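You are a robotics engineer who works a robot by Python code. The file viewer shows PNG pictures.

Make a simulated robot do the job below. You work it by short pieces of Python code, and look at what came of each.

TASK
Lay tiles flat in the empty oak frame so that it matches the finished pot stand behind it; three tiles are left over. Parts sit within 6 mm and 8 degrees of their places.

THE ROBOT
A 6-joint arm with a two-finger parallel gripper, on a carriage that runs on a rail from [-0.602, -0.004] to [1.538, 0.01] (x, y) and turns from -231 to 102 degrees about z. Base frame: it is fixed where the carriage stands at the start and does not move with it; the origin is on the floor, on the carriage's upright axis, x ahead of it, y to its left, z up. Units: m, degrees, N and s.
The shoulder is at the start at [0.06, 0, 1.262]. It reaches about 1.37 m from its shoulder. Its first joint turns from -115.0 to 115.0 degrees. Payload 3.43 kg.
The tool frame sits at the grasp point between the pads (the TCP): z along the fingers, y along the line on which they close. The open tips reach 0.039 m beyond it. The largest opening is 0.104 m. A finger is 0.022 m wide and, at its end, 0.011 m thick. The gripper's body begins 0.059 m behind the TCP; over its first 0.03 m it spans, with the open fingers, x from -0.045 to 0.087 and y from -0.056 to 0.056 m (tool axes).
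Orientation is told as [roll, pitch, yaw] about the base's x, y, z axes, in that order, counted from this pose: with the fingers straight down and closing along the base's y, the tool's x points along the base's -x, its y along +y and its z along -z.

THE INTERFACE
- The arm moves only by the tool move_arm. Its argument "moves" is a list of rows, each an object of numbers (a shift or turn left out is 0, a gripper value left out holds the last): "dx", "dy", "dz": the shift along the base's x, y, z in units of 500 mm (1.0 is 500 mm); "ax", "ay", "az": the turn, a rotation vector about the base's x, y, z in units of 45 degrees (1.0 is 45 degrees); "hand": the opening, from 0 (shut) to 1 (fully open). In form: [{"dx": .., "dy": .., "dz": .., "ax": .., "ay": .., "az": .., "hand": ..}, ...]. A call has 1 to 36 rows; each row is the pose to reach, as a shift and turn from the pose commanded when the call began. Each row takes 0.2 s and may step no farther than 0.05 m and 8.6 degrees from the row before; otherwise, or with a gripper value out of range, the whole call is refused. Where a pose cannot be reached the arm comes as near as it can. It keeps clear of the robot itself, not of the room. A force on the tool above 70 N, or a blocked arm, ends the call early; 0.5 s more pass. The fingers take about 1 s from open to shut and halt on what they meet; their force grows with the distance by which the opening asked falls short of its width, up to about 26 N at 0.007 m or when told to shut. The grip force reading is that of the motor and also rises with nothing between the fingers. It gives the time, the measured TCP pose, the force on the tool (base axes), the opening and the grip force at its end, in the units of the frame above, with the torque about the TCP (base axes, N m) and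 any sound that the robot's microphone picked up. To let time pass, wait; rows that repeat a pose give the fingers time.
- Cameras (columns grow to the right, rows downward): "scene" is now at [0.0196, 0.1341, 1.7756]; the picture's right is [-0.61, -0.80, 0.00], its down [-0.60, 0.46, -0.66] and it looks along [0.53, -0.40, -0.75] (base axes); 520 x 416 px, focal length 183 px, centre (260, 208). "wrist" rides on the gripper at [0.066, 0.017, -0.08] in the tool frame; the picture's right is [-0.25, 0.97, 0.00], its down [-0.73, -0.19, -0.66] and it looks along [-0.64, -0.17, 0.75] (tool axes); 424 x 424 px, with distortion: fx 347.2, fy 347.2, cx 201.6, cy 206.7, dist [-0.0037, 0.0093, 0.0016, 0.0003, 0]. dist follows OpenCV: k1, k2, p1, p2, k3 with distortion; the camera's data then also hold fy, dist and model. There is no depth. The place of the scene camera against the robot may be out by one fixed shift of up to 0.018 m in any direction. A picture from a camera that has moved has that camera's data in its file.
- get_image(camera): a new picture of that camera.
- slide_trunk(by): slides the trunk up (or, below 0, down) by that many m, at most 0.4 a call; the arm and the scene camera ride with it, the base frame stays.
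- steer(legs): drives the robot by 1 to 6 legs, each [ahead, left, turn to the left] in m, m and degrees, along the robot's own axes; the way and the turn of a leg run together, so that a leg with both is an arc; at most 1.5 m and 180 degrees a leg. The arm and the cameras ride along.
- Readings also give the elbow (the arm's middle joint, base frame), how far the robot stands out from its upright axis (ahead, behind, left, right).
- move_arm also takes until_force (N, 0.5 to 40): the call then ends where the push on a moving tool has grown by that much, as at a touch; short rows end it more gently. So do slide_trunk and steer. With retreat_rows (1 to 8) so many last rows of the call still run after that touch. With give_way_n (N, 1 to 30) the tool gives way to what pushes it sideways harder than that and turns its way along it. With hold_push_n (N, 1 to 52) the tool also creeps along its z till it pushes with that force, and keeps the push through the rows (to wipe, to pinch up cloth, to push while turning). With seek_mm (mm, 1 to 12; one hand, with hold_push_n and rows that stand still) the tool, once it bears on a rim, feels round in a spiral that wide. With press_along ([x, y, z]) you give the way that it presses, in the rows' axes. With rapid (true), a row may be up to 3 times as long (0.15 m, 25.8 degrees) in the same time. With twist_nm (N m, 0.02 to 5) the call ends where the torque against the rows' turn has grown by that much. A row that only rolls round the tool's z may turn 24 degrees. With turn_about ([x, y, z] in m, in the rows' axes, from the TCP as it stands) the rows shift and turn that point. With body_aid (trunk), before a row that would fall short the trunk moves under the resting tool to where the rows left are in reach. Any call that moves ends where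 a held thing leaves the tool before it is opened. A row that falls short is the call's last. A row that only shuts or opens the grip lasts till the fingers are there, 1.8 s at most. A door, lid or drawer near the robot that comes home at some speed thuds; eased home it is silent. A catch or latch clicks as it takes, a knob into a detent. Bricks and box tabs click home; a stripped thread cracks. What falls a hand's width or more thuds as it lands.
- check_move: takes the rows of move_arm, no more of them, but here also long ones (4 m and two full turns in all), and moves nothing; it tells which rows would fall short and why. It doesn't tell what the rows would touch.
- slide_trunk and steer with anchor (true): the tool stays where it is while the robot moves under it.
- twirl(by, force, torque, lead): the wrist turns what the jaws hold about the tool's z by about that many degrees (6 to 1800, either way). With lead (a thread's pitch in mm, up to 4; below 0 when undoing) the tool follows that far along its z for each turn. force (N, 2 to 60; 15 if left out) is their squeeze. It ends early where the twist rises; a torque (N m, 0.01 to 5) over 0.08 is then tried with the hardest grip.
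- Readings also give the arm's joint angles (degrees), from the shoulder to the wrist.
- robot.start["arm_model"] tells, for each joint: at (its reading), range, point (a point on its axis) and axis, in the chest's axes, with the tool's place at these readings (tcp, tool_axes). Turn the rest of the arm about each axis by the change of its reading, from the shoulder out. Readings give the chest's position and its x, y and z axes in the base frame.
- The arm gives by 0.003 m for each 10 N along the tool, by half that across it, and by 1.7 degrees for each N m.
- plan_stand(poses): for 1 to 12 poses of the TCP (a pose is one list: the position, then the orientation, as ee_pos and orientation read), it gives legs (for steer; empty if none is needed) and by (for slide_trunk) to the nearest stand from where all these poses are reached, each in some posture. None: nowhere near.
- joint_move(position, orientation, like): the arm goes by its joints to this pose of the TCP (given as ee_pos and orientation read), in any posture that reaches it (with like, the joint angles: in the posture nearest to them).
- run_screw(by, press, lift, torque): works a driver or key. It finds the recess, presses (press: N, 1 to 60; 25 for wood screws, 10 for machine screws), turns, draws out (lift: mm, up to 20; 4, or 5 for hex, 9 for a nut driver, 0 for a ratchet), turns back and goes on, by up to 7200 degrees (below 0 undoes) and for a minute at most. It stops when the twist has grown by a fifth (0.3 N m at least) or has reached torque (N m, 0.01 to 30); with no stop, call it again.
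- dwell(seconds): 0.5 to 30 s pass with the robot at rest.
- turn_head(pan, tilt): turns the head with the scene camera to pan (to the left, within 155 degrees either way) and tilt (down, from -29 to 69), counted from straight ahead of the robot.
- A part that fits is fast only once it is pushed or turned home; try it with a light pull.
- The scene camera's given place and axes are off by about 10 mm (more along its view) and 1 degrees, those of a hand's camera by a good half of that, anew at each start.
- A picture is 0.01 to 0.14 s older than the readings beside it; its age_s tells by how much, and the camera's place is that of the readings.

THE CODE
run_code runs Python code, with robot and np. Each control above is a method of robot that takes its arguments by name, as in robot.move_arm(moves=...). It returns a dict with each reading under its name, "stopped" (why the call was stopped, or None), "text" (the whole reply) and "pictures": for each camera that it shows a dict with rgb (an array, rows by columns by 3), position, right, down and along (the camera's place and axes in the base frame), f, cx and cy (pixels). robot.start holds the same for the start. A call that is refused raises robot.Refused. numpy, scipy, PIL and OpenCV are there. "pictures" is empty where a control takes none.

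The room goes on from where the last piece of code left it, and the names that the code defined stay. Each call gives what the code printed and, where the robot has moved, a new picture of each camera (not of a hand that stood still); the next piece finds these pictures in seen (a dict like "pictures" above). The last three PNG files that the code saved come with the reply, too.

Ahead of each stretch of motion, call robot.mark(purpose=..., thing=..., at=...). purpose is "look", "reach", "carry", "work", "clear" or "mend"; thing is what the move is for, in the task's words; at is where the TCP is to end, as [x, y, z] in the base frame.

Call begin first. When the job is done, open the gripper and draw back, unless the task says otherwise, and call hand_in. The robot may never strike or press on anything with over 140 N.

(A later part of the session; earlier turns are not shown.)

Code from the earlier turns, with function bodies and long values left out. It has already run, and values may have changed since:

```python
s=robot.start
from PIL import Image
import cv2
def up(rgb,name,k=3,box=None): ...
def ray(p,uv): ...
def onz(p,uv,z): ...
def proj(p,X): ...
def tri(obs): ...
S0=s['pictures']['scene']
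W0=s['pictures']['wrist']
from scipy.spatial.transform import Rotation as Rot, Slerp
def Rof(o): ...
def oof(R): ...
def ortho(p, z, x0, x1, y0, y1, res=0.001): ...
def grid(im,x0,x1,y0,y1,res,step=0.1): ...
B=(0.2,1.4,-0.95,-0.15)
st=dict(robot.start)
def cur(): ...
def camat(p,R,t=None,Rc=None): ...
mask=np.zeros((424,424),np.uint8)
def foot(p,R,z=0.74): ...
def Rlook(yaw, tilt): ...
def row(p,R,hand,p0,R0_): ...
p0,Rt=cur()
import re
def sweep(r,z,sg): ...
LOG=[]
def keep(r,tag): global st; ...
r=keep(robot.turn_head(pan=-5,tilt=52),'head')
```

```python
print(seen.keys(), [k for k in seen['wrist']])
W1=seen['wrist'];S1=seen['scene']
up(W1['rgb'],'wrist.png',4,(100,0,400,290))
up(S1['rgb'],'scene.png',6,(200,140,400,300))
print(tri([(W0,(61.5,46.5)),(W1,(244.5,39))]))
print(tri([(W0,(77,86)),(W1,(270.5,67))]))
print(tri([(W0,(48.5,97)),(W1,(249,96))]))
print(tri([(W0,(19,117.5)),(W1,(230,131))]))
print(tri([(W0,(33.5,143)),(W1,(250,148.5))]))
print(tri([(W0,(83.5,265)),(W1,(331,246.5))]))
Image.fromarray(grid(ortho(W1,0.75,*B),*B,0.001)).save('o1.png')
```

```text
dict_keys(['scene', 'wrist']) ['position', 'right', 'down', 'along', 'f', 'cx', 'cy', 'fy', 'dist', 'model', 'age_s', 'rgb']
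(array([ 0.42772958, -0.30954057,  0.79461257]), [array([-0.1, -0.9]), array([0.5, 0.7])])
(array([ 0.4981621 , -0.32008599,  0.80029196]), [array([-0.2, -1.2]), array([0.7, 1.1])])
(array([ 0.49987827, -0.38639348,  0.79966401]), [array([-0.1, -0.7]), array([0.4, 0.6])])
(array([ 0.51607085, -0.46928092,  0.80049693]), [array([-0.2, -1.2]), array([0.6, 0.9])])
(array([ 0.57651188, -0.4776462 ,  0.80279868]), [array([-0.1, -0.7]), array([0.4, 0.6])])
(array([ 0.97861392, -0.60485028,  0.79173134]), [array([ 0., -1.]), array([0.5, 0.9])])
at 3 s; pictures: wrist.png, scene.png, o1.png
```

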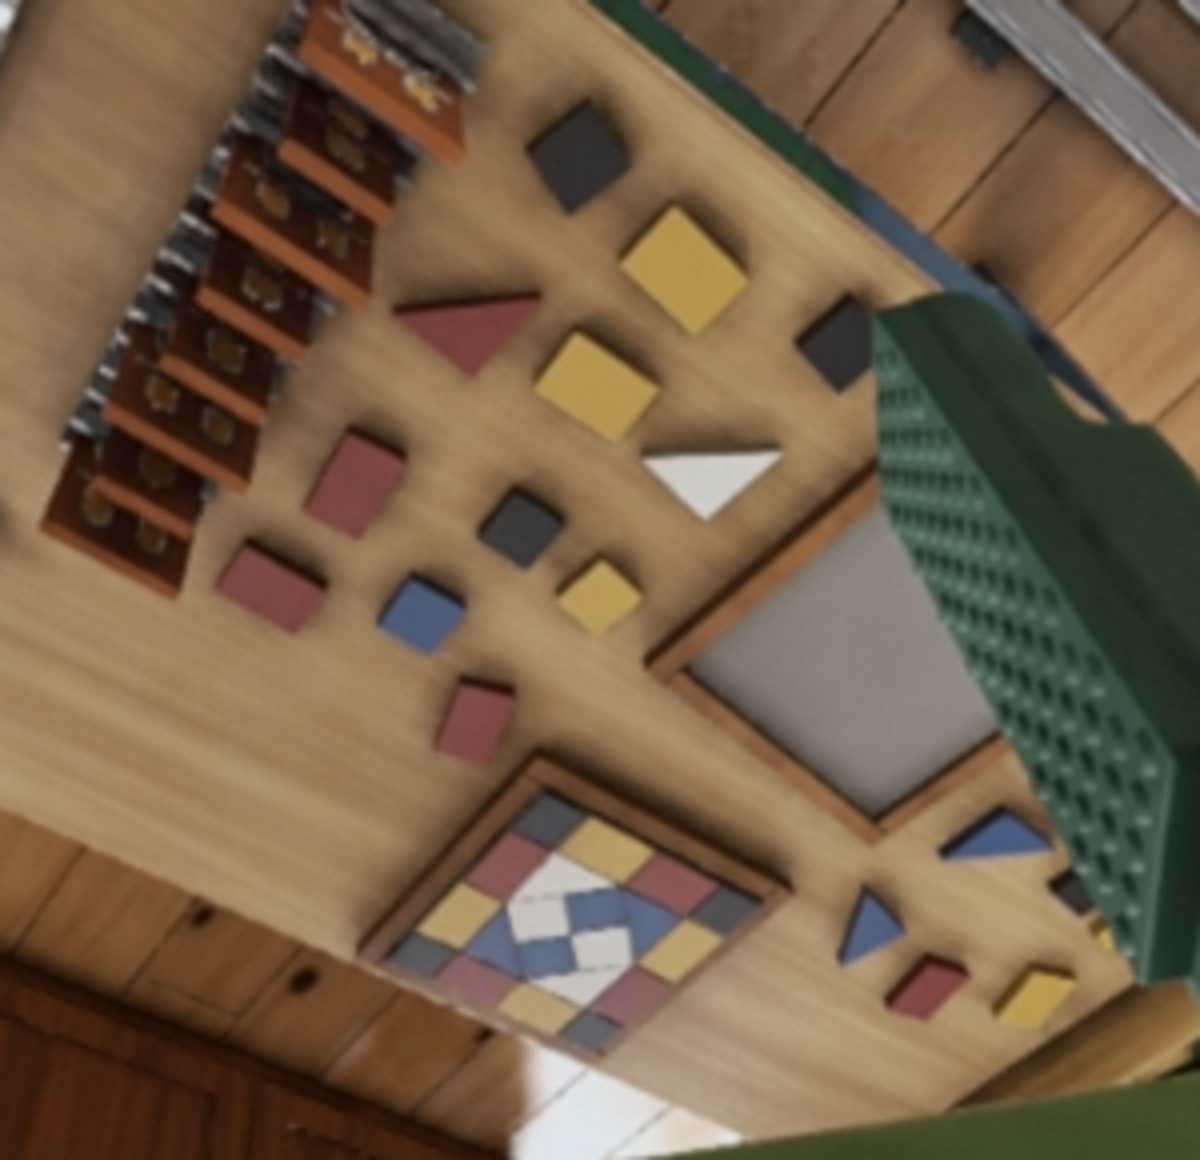

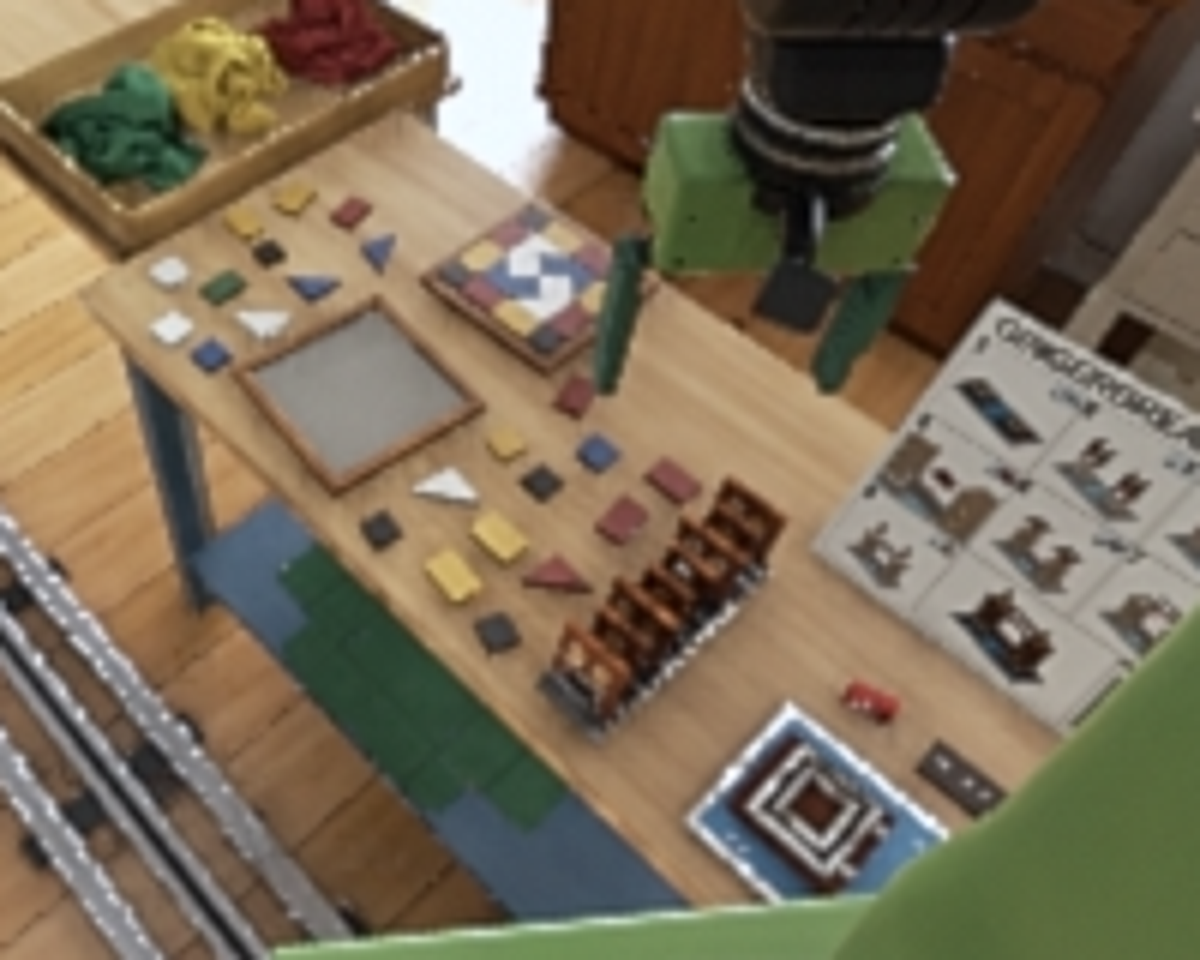

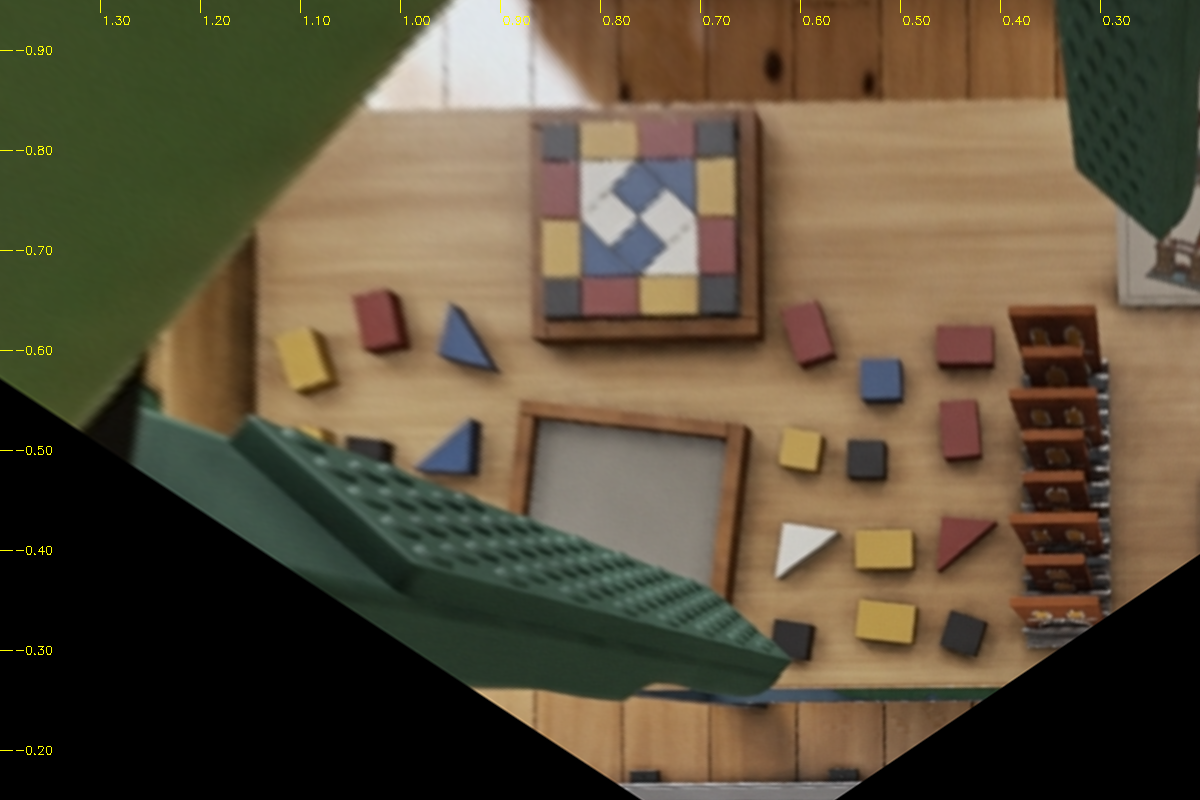

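```python
B=(0.25,1.15,-0.85,-0.2)
def maskimg(p,z,B,res,m=mask):
    c=dict(p); c['rgb']=np.repeat(((1-cv2.dilate(m,np.ones((7,7),np.uint8)))*255)[:,:,None],3,2)
    return ortho(c,z,*B,res)[:,:,0]>250
res=0.00075
o0=ortho(W0,0.80,*B,res);o1=ortho(W1,0.80,*B,res)
m1=maskimg(W1,0.8,B,res)
base=np.where(m1[:,:,None],o1,o0)
Image.fromarray(grid(base,*B,res,0.05)).save('o1.png')
def foot(p,R,z=0.80):
    m=maskimg(camat(p,R),z,B,res)
    return grid(np.where(m[:,:,None],base,base//3),*B,res)
pA=np.array([0.52,-0.44,1.10]);RA=Rlook(-65,22)
pB=np.array([0.73,-0.52,1.03]);RB=Rlook(-75,15)
Image.fromarray(foot(pA,RA)).resize((800,578)).save('o2.png');Image.fromarray(foot(pB,RB)).resize((800,578)).save('o3.png')
print(tri([(W1,(460/4+100,162/4)),(S1,(572/6+200,622/6+140))]))
print(tri([(W1,(298/4+100,50/4)),(S1,(628/6+200,668/6+140))]))
print(tri([(W1,(460/4+100,162/4)),(W0,(20/2.5,80/2.5))]))
```

```text
(array([ 0.36606649, -0.33110613,  0.846632  ]), [array([-4.5, -2.4]), array([-1.3, -0.9])])
(array([ 0.29490955, -0.33169087,  0.85149498]), [array([-1.4, -0.4]), array([-0.4, -0.2])])
(array([ 0.36586126, -0.317674  ,  0.9109788 ]), [array([1.4, 2. ]), array([-0.7, -2.6])])
at 3 s; pictures: o1.png, o2.png, o3.png
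```

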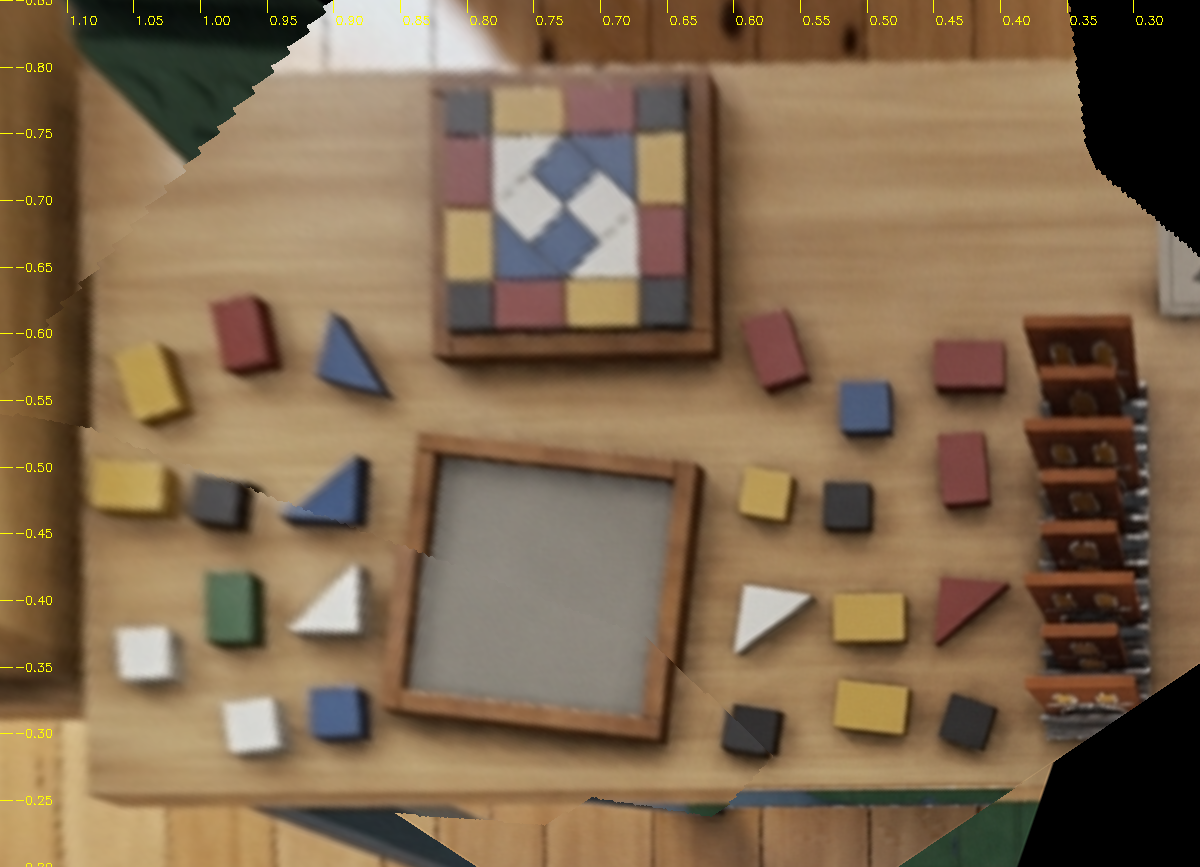

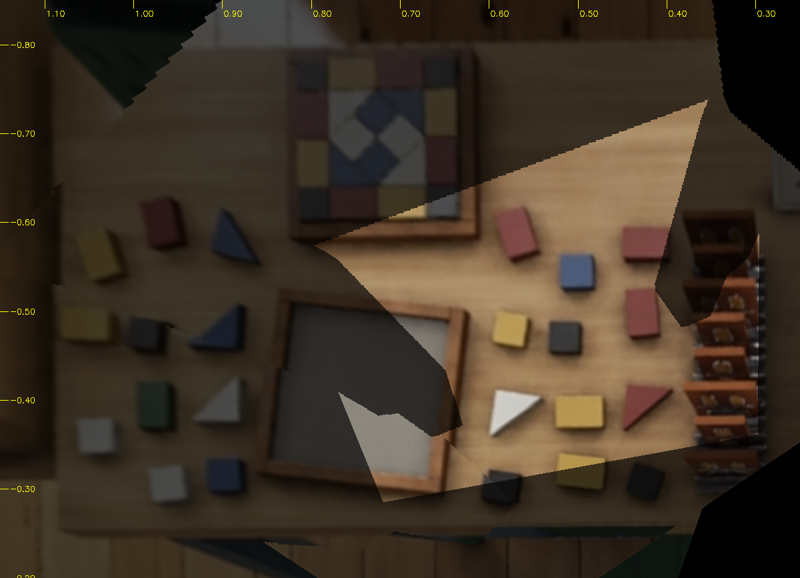

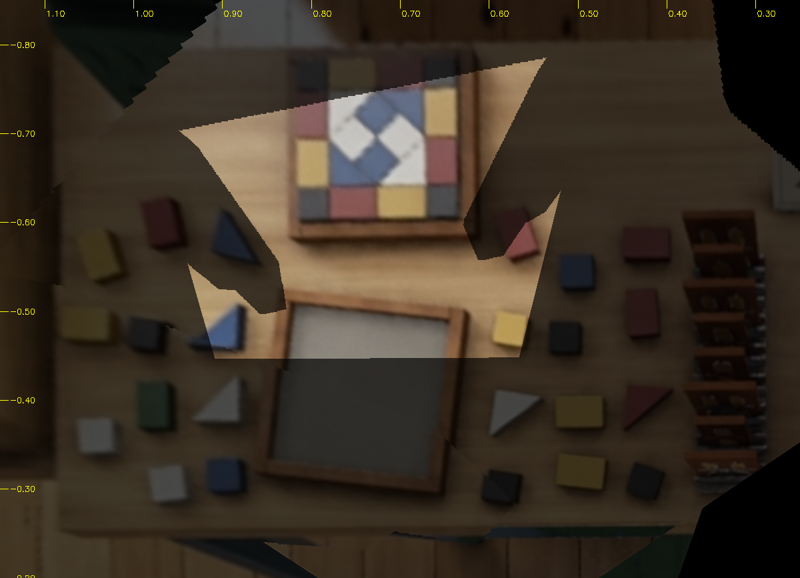

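```python
import time
def sstep(x):
    x=np.clip(x,0,1); return x*x*(3-2*x)
def dense(pts,rad=0.04,n=60):
    pts=[np.array(p,float) for p in pts]; out=[pts[0]]
    for i in range(1,len(pts)-1):
        a,b,c=pts[i-1],pts[i],pts[i+1]
        la,lc=np.linalg.norm(b-a),np.linalg.norm(c-b)
        ra=min(rad,la*(0.75 if i==1 else 0.5)); rc=min(rad,lc*(0.75 if i==len(pts)-2 else 0.5))
        A=b+(a-b)/la*ra; C=b+(c-b)/lc*rc
        for t in np.linspace(0,1,n)[1:]: out.append(out[-1]*0+ (lambda q:q)(A if False else 0)) if False else None
        s0=out[-1]
        for t in np.linspace(0,1,n)[1:]: out.append(s0+(A-s0)*t)
        for t in np.linspace(0,1,n)[1:]: out.append((1-t)**2*A+2*t*(1-t)*b+t*t*C)
    s0=out[-1]
    for t in np.linspace(0,1,n)[1:]: out.append(s0+(pts[-1]-s0)*t)
    P=np.array(out); d=np.r_[0,np.cumsum(np.linalg.norm(np.diff(P,axis=0),axis=1))]
    dd=np.linspace(0,d[-1],600)
    return np.stack([np.interp(dd,d,P[:,k]) for k in range(3)],1),dd
def path(pts,R1,hand=None,rot=(0,0),hrange=(0,0),rad=0.04,v=0.042,w=7.8,ramp=(2.0,3.0),h0=None,start=None):
    """rows along rounded polyline from the present pose; rot/hrange: lengths at start and end kept free of turning / of opening"""
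    p0,Ra=cur() if start is None else start
    P,d=dense([p0]+list(pts),rad); L=d[-1]
    rv=Rot.from_matrix(R1@Ra.T).as_rotvec(); ang=np.degrees(np.linalg.norm(rv))
    x=np.clip((d-rot[0])/max(L-rot[0]-rot[1],1e-6),0,1); f=0.6*x+0.4*sstep(x)
    c=np.r_[0,np.cumsum(np.maximum(np.diff(d)/v,np.diff(f)*ang/w))]
    # trapezoid in time
    T=c[-1]+(ramp[0]+ramp[1])/2; N=max(int(np.ceil(T)),2)
    tt=np.linspace(0,N,2000); vel=np.minimum(1,np.minimum((tt+1e-3)/ramp[0],(N-tt+1e-3)/ramp[1])); cc=np.r_[0,np.cumsum((vel[1:]+vel[:-1])/2)]; cc*=c[-1]/cc[-1]
    out=[]
    if h0 is None: h0=HAND[0]
    for k in range(1,N+1):
        ck=np.interp(k,tt,cc); dk=np.interp(ck,c,d); fk=np.interp(ck,c,f)
        p=np.array([np.interp(dk,d,P[:,j]) for j in range(3)])
        R=Rot.from_rotvec(rv*fk).as_matrix()@Ra
        h=None if hand is None else h0+(hand-h0)*np.clip((dk-hrange[0])/max(L-hrange[0]-hrange[1],1e-6),0,1)
        out.append((p,R,h))
    return out
HAND=[1.0]
def rows_of(ps):
    p0,Ra=cur(); return [row(p,R,h,p0,Ra) for p,R,h in ps]
def go(ps,tag,check=True,**kw):
    rows=rows_of(ps)
    if check:
        t=robot.check_move(moves=rows)['text']
        if 'every row is in reach' not in t: raise RuntimeError(t)
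    r=keep(robot.move_arm(moves=rows,**kw),tag)
    hs=[h for _,_,h in ps if h is not None]
    if hs: HAND[0]=hs[-1]
    e=np.array(r['ee_pos'])-ps[-1][0]
    print(tag,'rows',len(rows),'t',r['t'],'p',r['ee_pos'],'o',r['orientation'],'err mm',np.round(e*1000,1),'F',r['wrist_force'],'T',r['wrist_torque'],'w',r['gripper_width'],'g',r['grip_force'],'stop',r['stopped'],[ (k,r[k]) for k in r if 'sound' in k or 'heard' in k])
    return r
pA=np.array([0.72,-0.40,1.02]);RA=Rlook(-80,20)
pB=np.array([0.55,-0.43,0.98]);RB=Rlook(-172,8)
Image.fromarray(foot(pA,RA)).resize((800,578)).save('o2.png');Image.fromarray(foot(pB,RB)).resize((800,578)).save('o3.png')
ps=path([[0.55,-0.37,1.22],pA],RA,rad=0.2)
print(len(ps),robot.check_move(moves=rows_of(ps))['text'])
print(robot.check_move(moves=rows_of(ps[::2]+[(pA,RA,None),(pB,RB,None)]))['text'])
```

```text
17 every row is in reach
every row is in reach
at 3 s; pictures: scene, wrist, o2.png, o3.png
```

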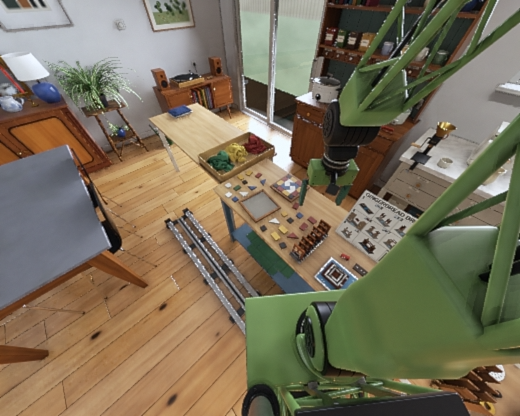

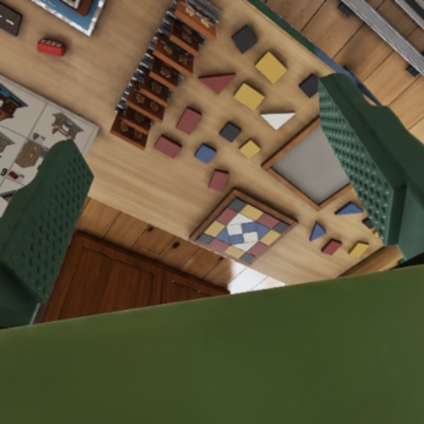

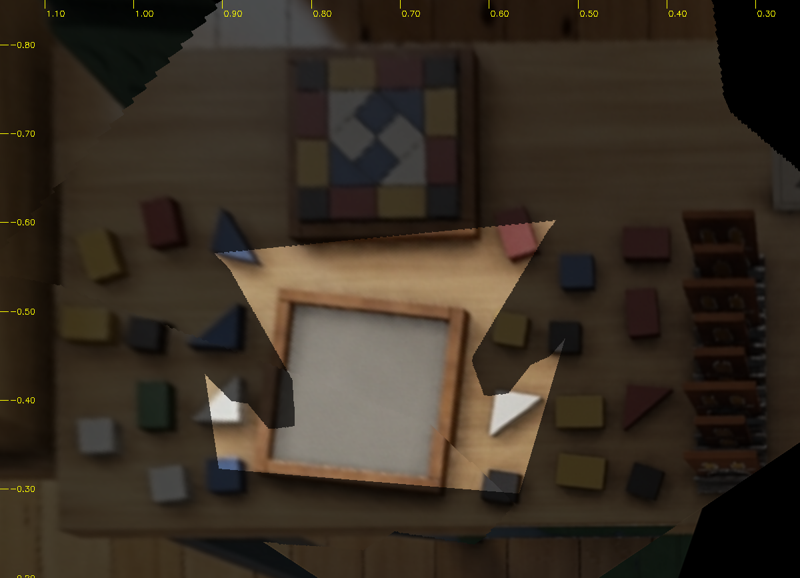

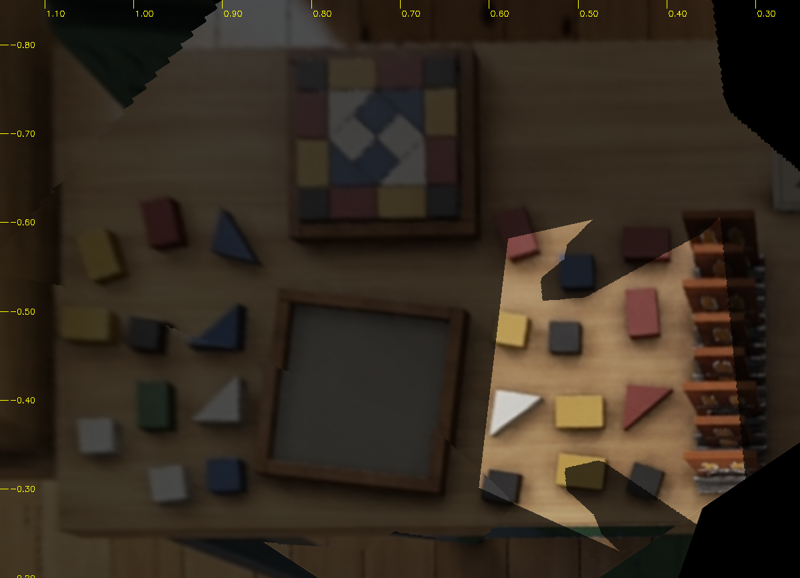

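```python
pA=np.array([0.735,-0.385,1.04]);RA=Rlook(-83,15)
robot.mark(purpose='look',thing='empty oak frame',at=pA.tolist())
r=go(path([[0.56,-0.36,1.22],pA],RA,rad=0.2),'A')
print(r['pictures'].keys())
WA=r['pictures']['wrist']
up(WA['rgb'],'w.png',3,(0,0,424,330))
```

```text
A rows 17 t 7.2 p [0.7328, -0.3855, 1.0403] o [3.8, 14.5, -82.4] err mm [-2.2 -0.5  0.3] F [0.4, 0.6, -0.2] T [-0.03, 0.02, 0.04] w 0.1042 g 0.0 stop None []
dict_keys([])
Traceback (most recent call last):
  File "code11", line 6, in <module>
    WA=r['pictures']['wrist']
       ~~~~~~~~~~~~~^^^^^^^^^
KeyError: 'wrist'
at 7 s; pictures: scene, wrist
```

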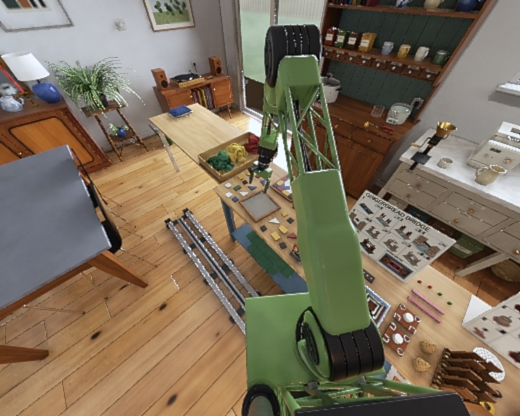

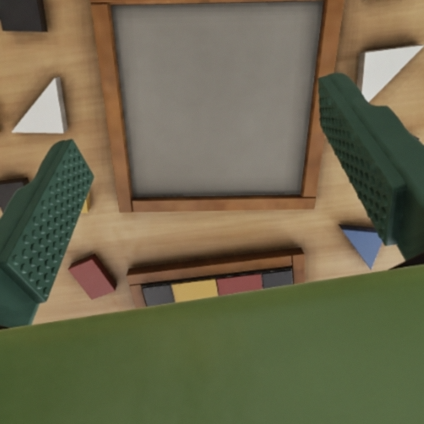

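```python
g=robot.get_image(camera='wrist'); print({k:v for k,v in g.items() if k!='pictures'}, g['pictures'].keys())
WA=seen['wrist']; WA2=g['pictures']['wrist']
for W in (WA,WA2): print(W['position'],W['right'],W['down'],W['along'],W['age_s'])
p,R=cur(); c=camat(p,R); print(c['position'],c['right'],c['down'],c['along'])
print(np.abs(WA['rgb'].astype(float)-WA2['rgb']).mean())
up(WA['rgb'],'w.png',3,(0,0,424,330))
```

```text
{'stopped': None, 'text': 'taken', 'taken': ''} dict_keys(['wrist'])
[ 0.7385 -0.3418  1.1358] [ 9.914e-01 -1.307e-01 -6.000e-04] [-0.117  -0.8901  0.4406] [-0.0582 -0.4368 -0.8977] 0.034
[ 0.7385 -0.3418  1.1358] [ 9.914e-01 -1.307e-01 -6.000e-04] [-0.117  -0.8901  0.4406] [-0.0582 -0.4368 -0.8977] 0.034
[ 0.73940735 -0.34017745  1.13617825] [ 0.99138537 -0.13118426 -0.00261314] [-0.11665225 -0.89017873  0.44049106] [-0.06005435 -0.43634031 -0.89773574]
6.103033775364898
at 7 s; pictures: w.png
```

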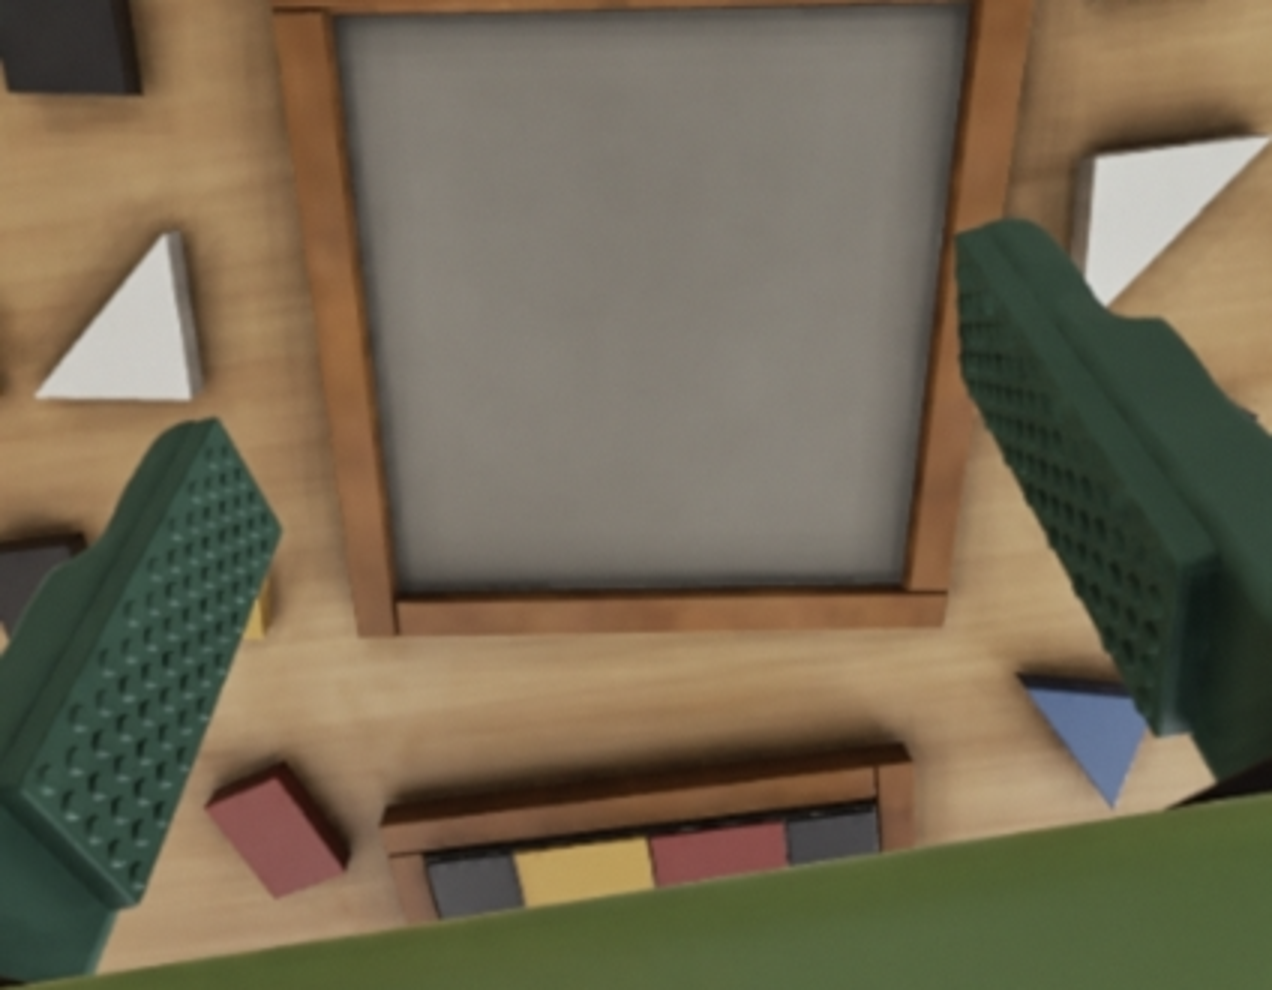

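```python
VIEWS={'W0':dict(pic=W0,p=LOG[0]['p'],o=LOG[0]['o']),'W1':dict(pic=W1,p=LOG[2]['p'],o=LOG[2]['o']),'A':dict(pic=WA,p=LOG[3]['p'],o=LOG[3]['o'])}
for k,v in VIEWS.items():
    R=Rof(v['o']);W=v['pic']
    print(k,(R.T@(W['position']-v['p'])).round(4),(R.T@np.stack([W['right'],W['down'],W['along']],1)).T.round(4).ravel())
def avgpic(n=6):
    ims=[robot.get_image(camera='wrist')['pictures']['wrist'] for _ in range(n)]
    a=np.array([i['rgb'] for i in ims],float)
    p=dict(ims[-1]); p['rgb']=a.mean(0).round().astype(np.uint8); p['f32']=a.mean(0).astype(np.float32)
    return p,a
WA,a=avgpic(8)
print(a.reshape(8,-1,3).mean(1).round(1)); 
an=a/a.mean((1,2),keepdims=True)*a.mean((0,1,2)); print(an.std(0).mean())
VIEWS['A']['pic']=WA
c=camat(np.zeros(3),np.eye(3),t=np.array([0.066,0.017,-0.08]))
print(proj(c,[[x,y,0.039] for y in (-0.0521,0.0521) for x in (0.011,-0.011)]))
up(WA['rgb'],'w1.png',6,(0,120,110,330));up(WA['rgb'],'w2.png',6,(305,60,424,270))
```

```text
W0 [ 0.0667  0.0179 -0.0808] [-0.2535  0.9674  0.0013 -0.729  -0.1902 -0.6576 -0.6358 -0.1675  0.7534]
W1 [ 0.0662  0.0164 -0.08  ] [-2.501e-01  9.682e-01 -5.000e-04 -7.295e-01 -1.889e-01 -6.573e-01
 -6.365e-01 -1.640e-01  7.536e-01]
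A [ 0.0651  0.0168 -0.0809] [-2.525e-01  9.676e-01 -6.000e-04 -7.289e-01 -1.905e-01 -6.577e-01
 -6.365e-01 -1.657e-01  7.533e-01]
[[102.9  97.9  73.7]
 [102.4  97.5  73.3]
 [107.4 102.3  77.1]
 [ 99.6  94.8  71.2]
 [ 98.7  94.   70.6]
 [102.9  98.   73.7]
 [101.1  96.3  72.4]
 [109.5 104.3  78.6]]
0.7074866346322988
[[ 67.29875859 143.11708928]
 [ 92.61977777 186.02584851]
 [341.94431128  75.94771214]
 [341.77422221 131.56362932]]
at 7 s; pictures: w1.png, w2.png
```

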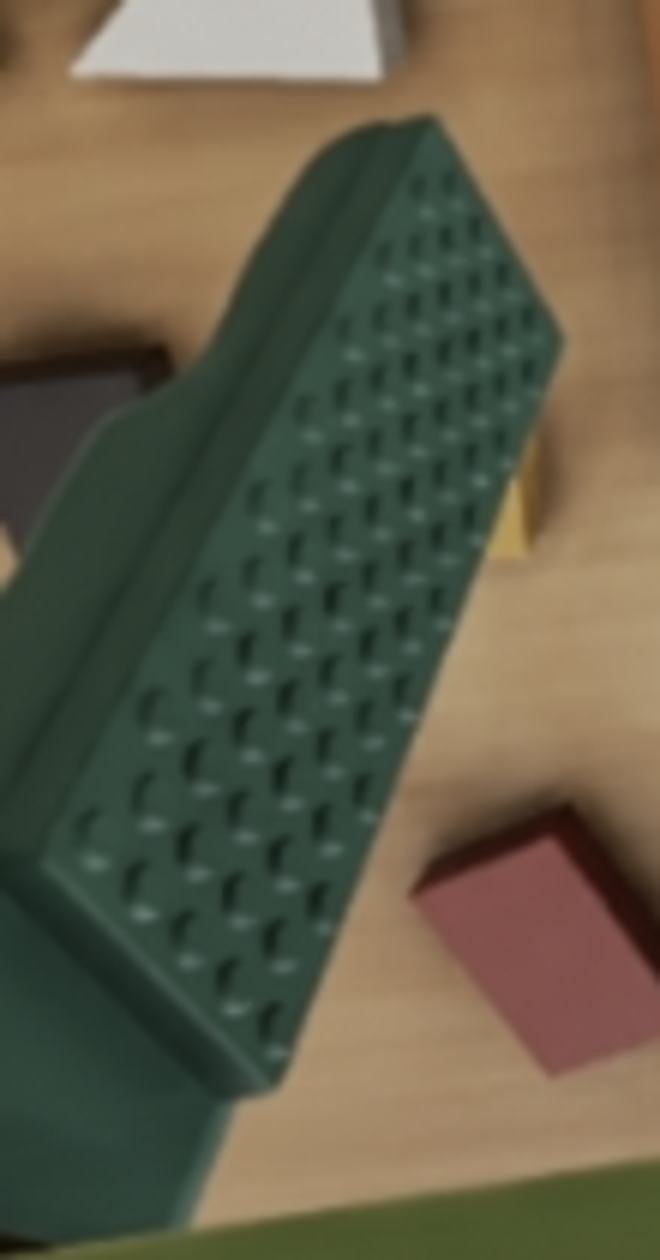

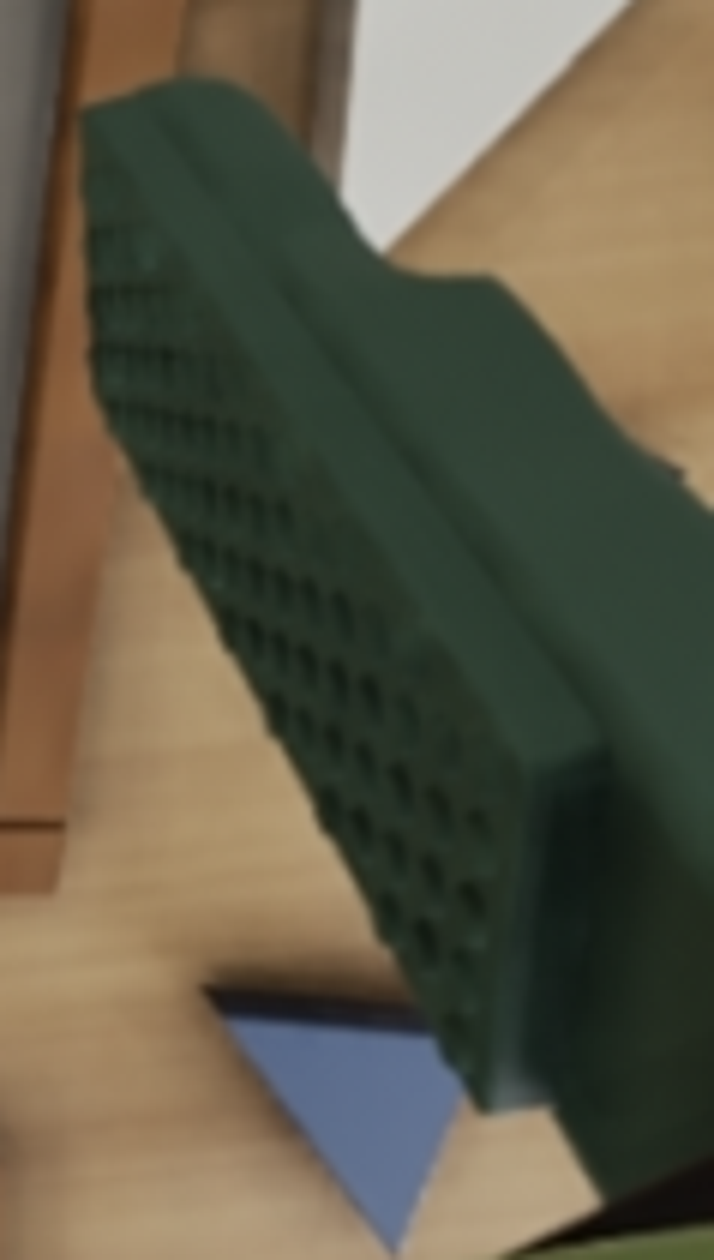

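```python
from scipy.optimize import least_squares
T0=np.array([0.066,0.017,-0.08])
Rs=[Rof(v['o']).T@np.stack([v['pic']['right'],v['pic']['down'],v['pic']['along']],1) for v in VIEWS.values()]
RC0=Rot.from_matrix(Rs).mean().as_matrix()
obs=np.array([(432/6,120+114/6),(566/6,120+342/6),(45/6,120+862/6),(278/6,120+1088/6),(305+80/6,60+110/6),(305+92/6,60+385/6),(305+524/6,60+768/6),(305+482/6,60+1110/6)])-0.5
def padpts(hw,L,hy=0.0521,zt=0.039):
    return np.array([[x,y,z] for y in (-hy,hy) for z in (zt,zt-L) for x in (hw,-hw)])
def f(x):
    c=camat(np.zeros(3),np.eye(3),T0+x[:3]*1e-3,Rot.from_rotvec(np.radians(x[3:6])).as_matrix()@RC0)
    return (proj(c,padpts(x[6]*1e-3,x[7]*1e-3))-obs).ravel()
q=least_squares(f,[0,0,0,0,0,0,11,45]); print(q.x.round(2),q.fun.round(1))
J=q.jac; print(np.sqrt(np.diag(np.linalg.inv(J.T@J)))*0.6)
dt=q.x[:3]; print('in camera axes',RC0.T@dt)
```

```text
[  5.42   4.27 -12.98  -0.25  -0.63   0.24  10.24  67.93] [ 0.3  0.7 -0.4 -0.5 -0.  -0.7  0.1  0.7  0.  -0.5  0.   0.3  0.1  0.4
 -0.1 -0.2]
[0.3268742  0.43505822 0.52306724 0.13657325 0.19023135 0.14982789
 0.09069178 0.3507308 ]
in camera axes [  2.76444978   3.77803945 -13.93654999]
at 7 s; pictures: none, as the robot has not moved
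```

```python
from scipy.ndimage import map_coordinates, gaussian_filter1d
CAL=dict(dt=q.x[:3].copy(),dr=q.x[3:6].copy())
def toolpose(pic):
    A=np.stack([pic['right'],pic['down'],pic['along']],1); U,_,Vt=np.linalg.svd(A); A=U@Vt
    R=A@RC0.T; return pic['position']-R@T0, R
def camfrom(p,R,dt=None,dr=None):
    dt=CAL['dt'] if dt is None else dt; dr=CAL['dr'] if dr is None else dr
    return camat(p,R,T0+np.array(dt)*1e-3,Rot.from_rotvec(np.radians(dr)).as_matrix()@RC0)
def vcam(k):
    v=VIEWS[k]; p,R=v.get('pose') or toolpose(v['pic']); c=camfrom(p,R); c['rgb']=v['pic']['rgb']; return c
c0,c1,cA=vcam('W0'),vcam('W1'),vcam('A')
print(tri([(c0,(61,46)),(c1,(244,38.5))]))
print(tri([(c0,(48,96.5)),(c1,(248.5,95.5))]))
print(tri([(c0,(83,264.5)),(c1,(330.5,246))]))
print('WT apex',tri([(c1,(706/4+100-.5,520/4-.5)),(cA,(191/3-.5,400/3-.5))]))
print('WT',tri([(c1,(642/4+100-.5,456/4-.5)),(cA,(34/3-.5,397/3-.5))]))
print('frame',tri([(c1,(878/4+100-.5,842/4-.5)),(cA,(943/3-.5,625/3-.5)),(c0,(205/2.5-.5,570/2.5-.5))]))
res=0.00075
for k,c in (('o1',c0),('o2',c1),('o3',cA)):
    Image.fromarray(grid(ortho(c,0.815,*B,res),*B,res,0.05)).save(k+'.png')
```

```text
(array([ 0.43101909, -0.30598802,  0.80436582]), [array([0.1, 0.8]), array([-0.4, -0.6])])
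(array([ 0.50300646, -0.3835086 ,  0.81049062]), [array([0.1, 0.7]), array([-0.4, -0.6])])
(array([ 0.98104352, -0.60406105,  0.80945367]), [array([-0. ,  0.1]), array([-0.1, -0.1])])
WT apex (array([ 0.59816077, -0.40817461,  0.81640052]), [array([ 0.2, -0.2]), array([0.1, 0.7])])
WT (array([ 0.54716106, -0.40006098,  0.81403894]), [array([ 0., -0.]), array([0. , 0.1])])
frame (array([ 0.83966709, -0.51933706,  0.81899887]), [array([-0.7, -0.6]), array([ 0.3, -2.6]), array([-0.7,  1.2])])
at 7 s; pictures: o1.png, o2.png, o3.png
```

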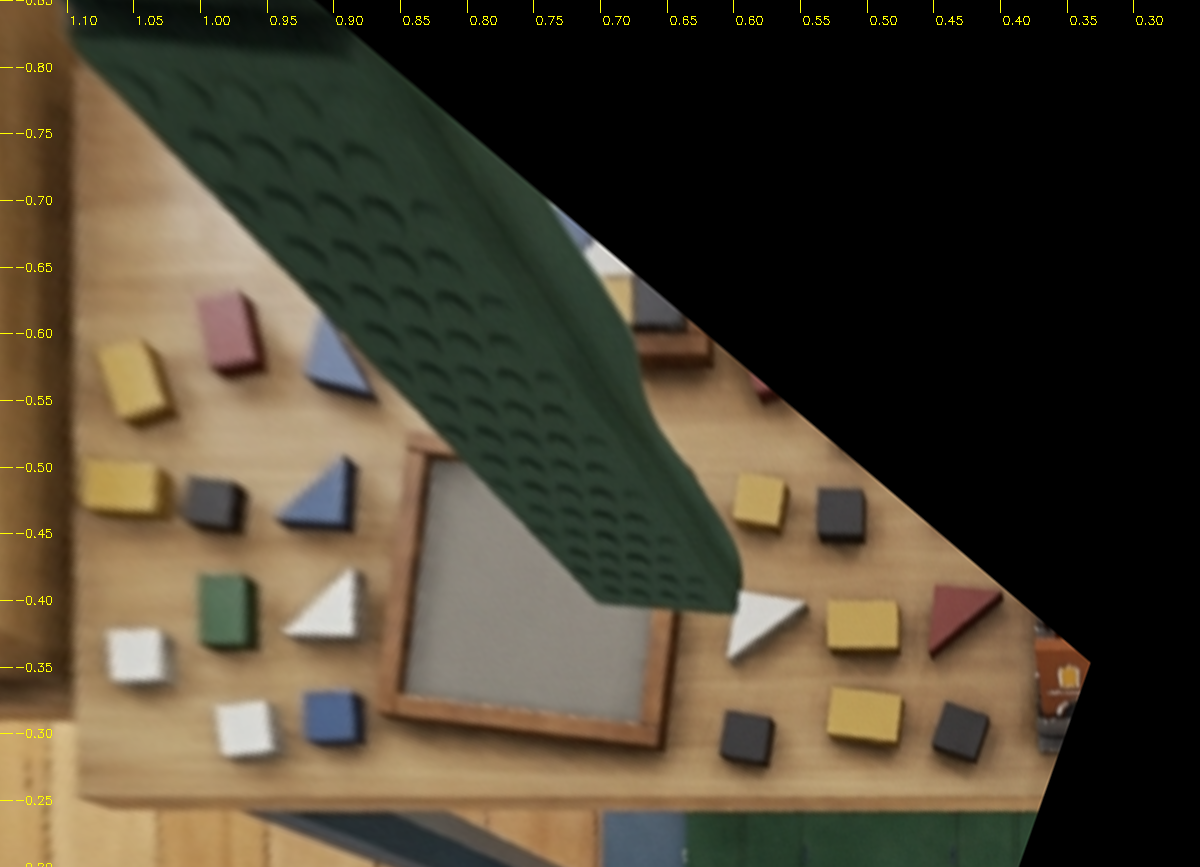

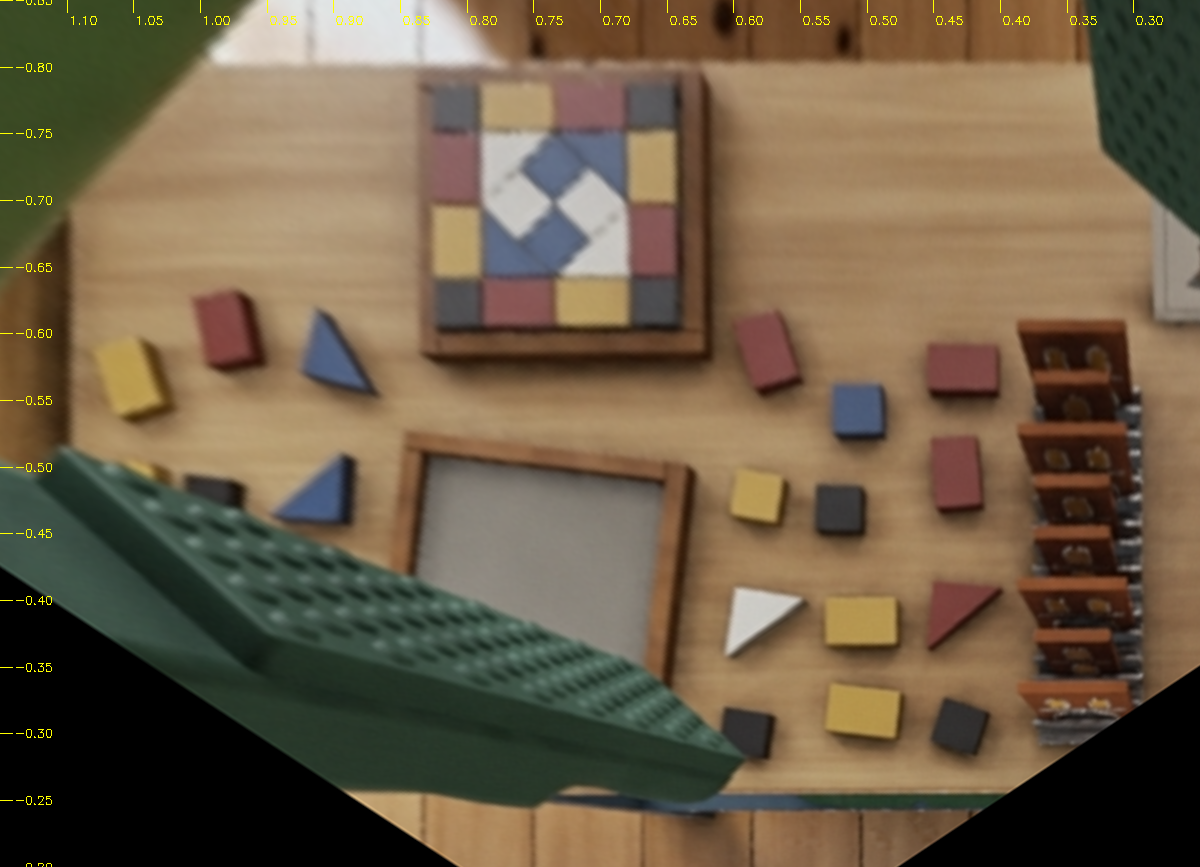

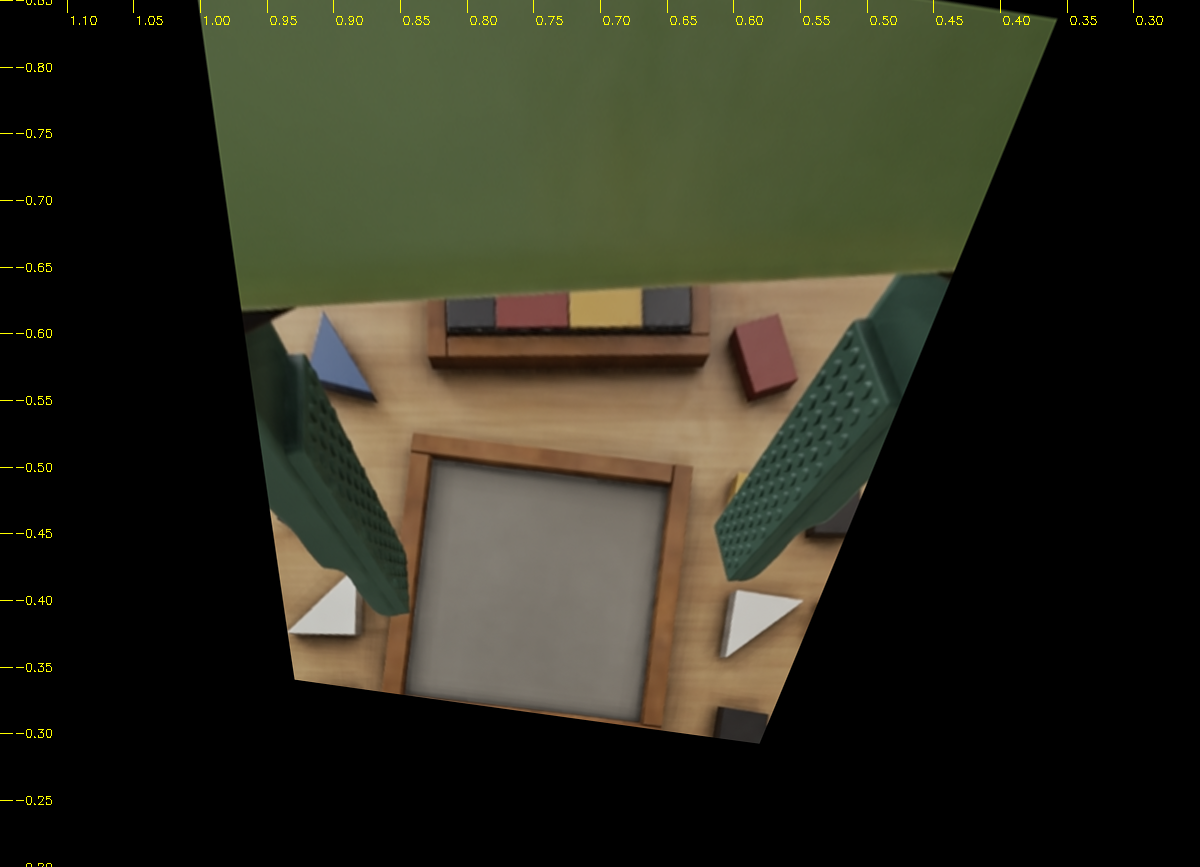

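```python
pB=np.array([0.535,-0.455,0.96]);RB=Rof([0,0,-178])
robot.mark(purpose='reach',thing='black square tile',at=[0.52,-0.468,0.85])
r=go(path([pB],RB),'B')
def snap(k,n=4):
    pic,_=avgpic(n); VIEWS[k]=dict(pic=pic,p=np.array(st['ee_pos']),o=np.array(st['orientation']),w=st['gripper_width'])
    p,R=toolpose(pic); print('view',k,'cam-derived tool',p.round(4),oof(R).round(2))
    return pic
WB=snap('B')
up(WB['rgb'],'w.png',3,(0,0,424,330))
Image.fromarray(grid(ortho(vcam('B'),0.815,*B,res),*B,res,0.05)).save('o1.png')
```

```text
B rows 15 t 10.6 p [0.5344, -0.4538, 0.9583] o [0.0, 0.6, -178.0] err mm [-0.6  1.2 -1.7] F [0.2, 0.4, 0.1] T [0.0, -0.03, -0.01] w 0.1042 g 0.2 stop None []
view B cam-derived tool [ 0.5344 -0.4547  0.9591] [ 1.0000e-02  5.7000e-01 -1.7813e+02]
at 11 s; pictures: scene, wrist, w.png, o1.png
```

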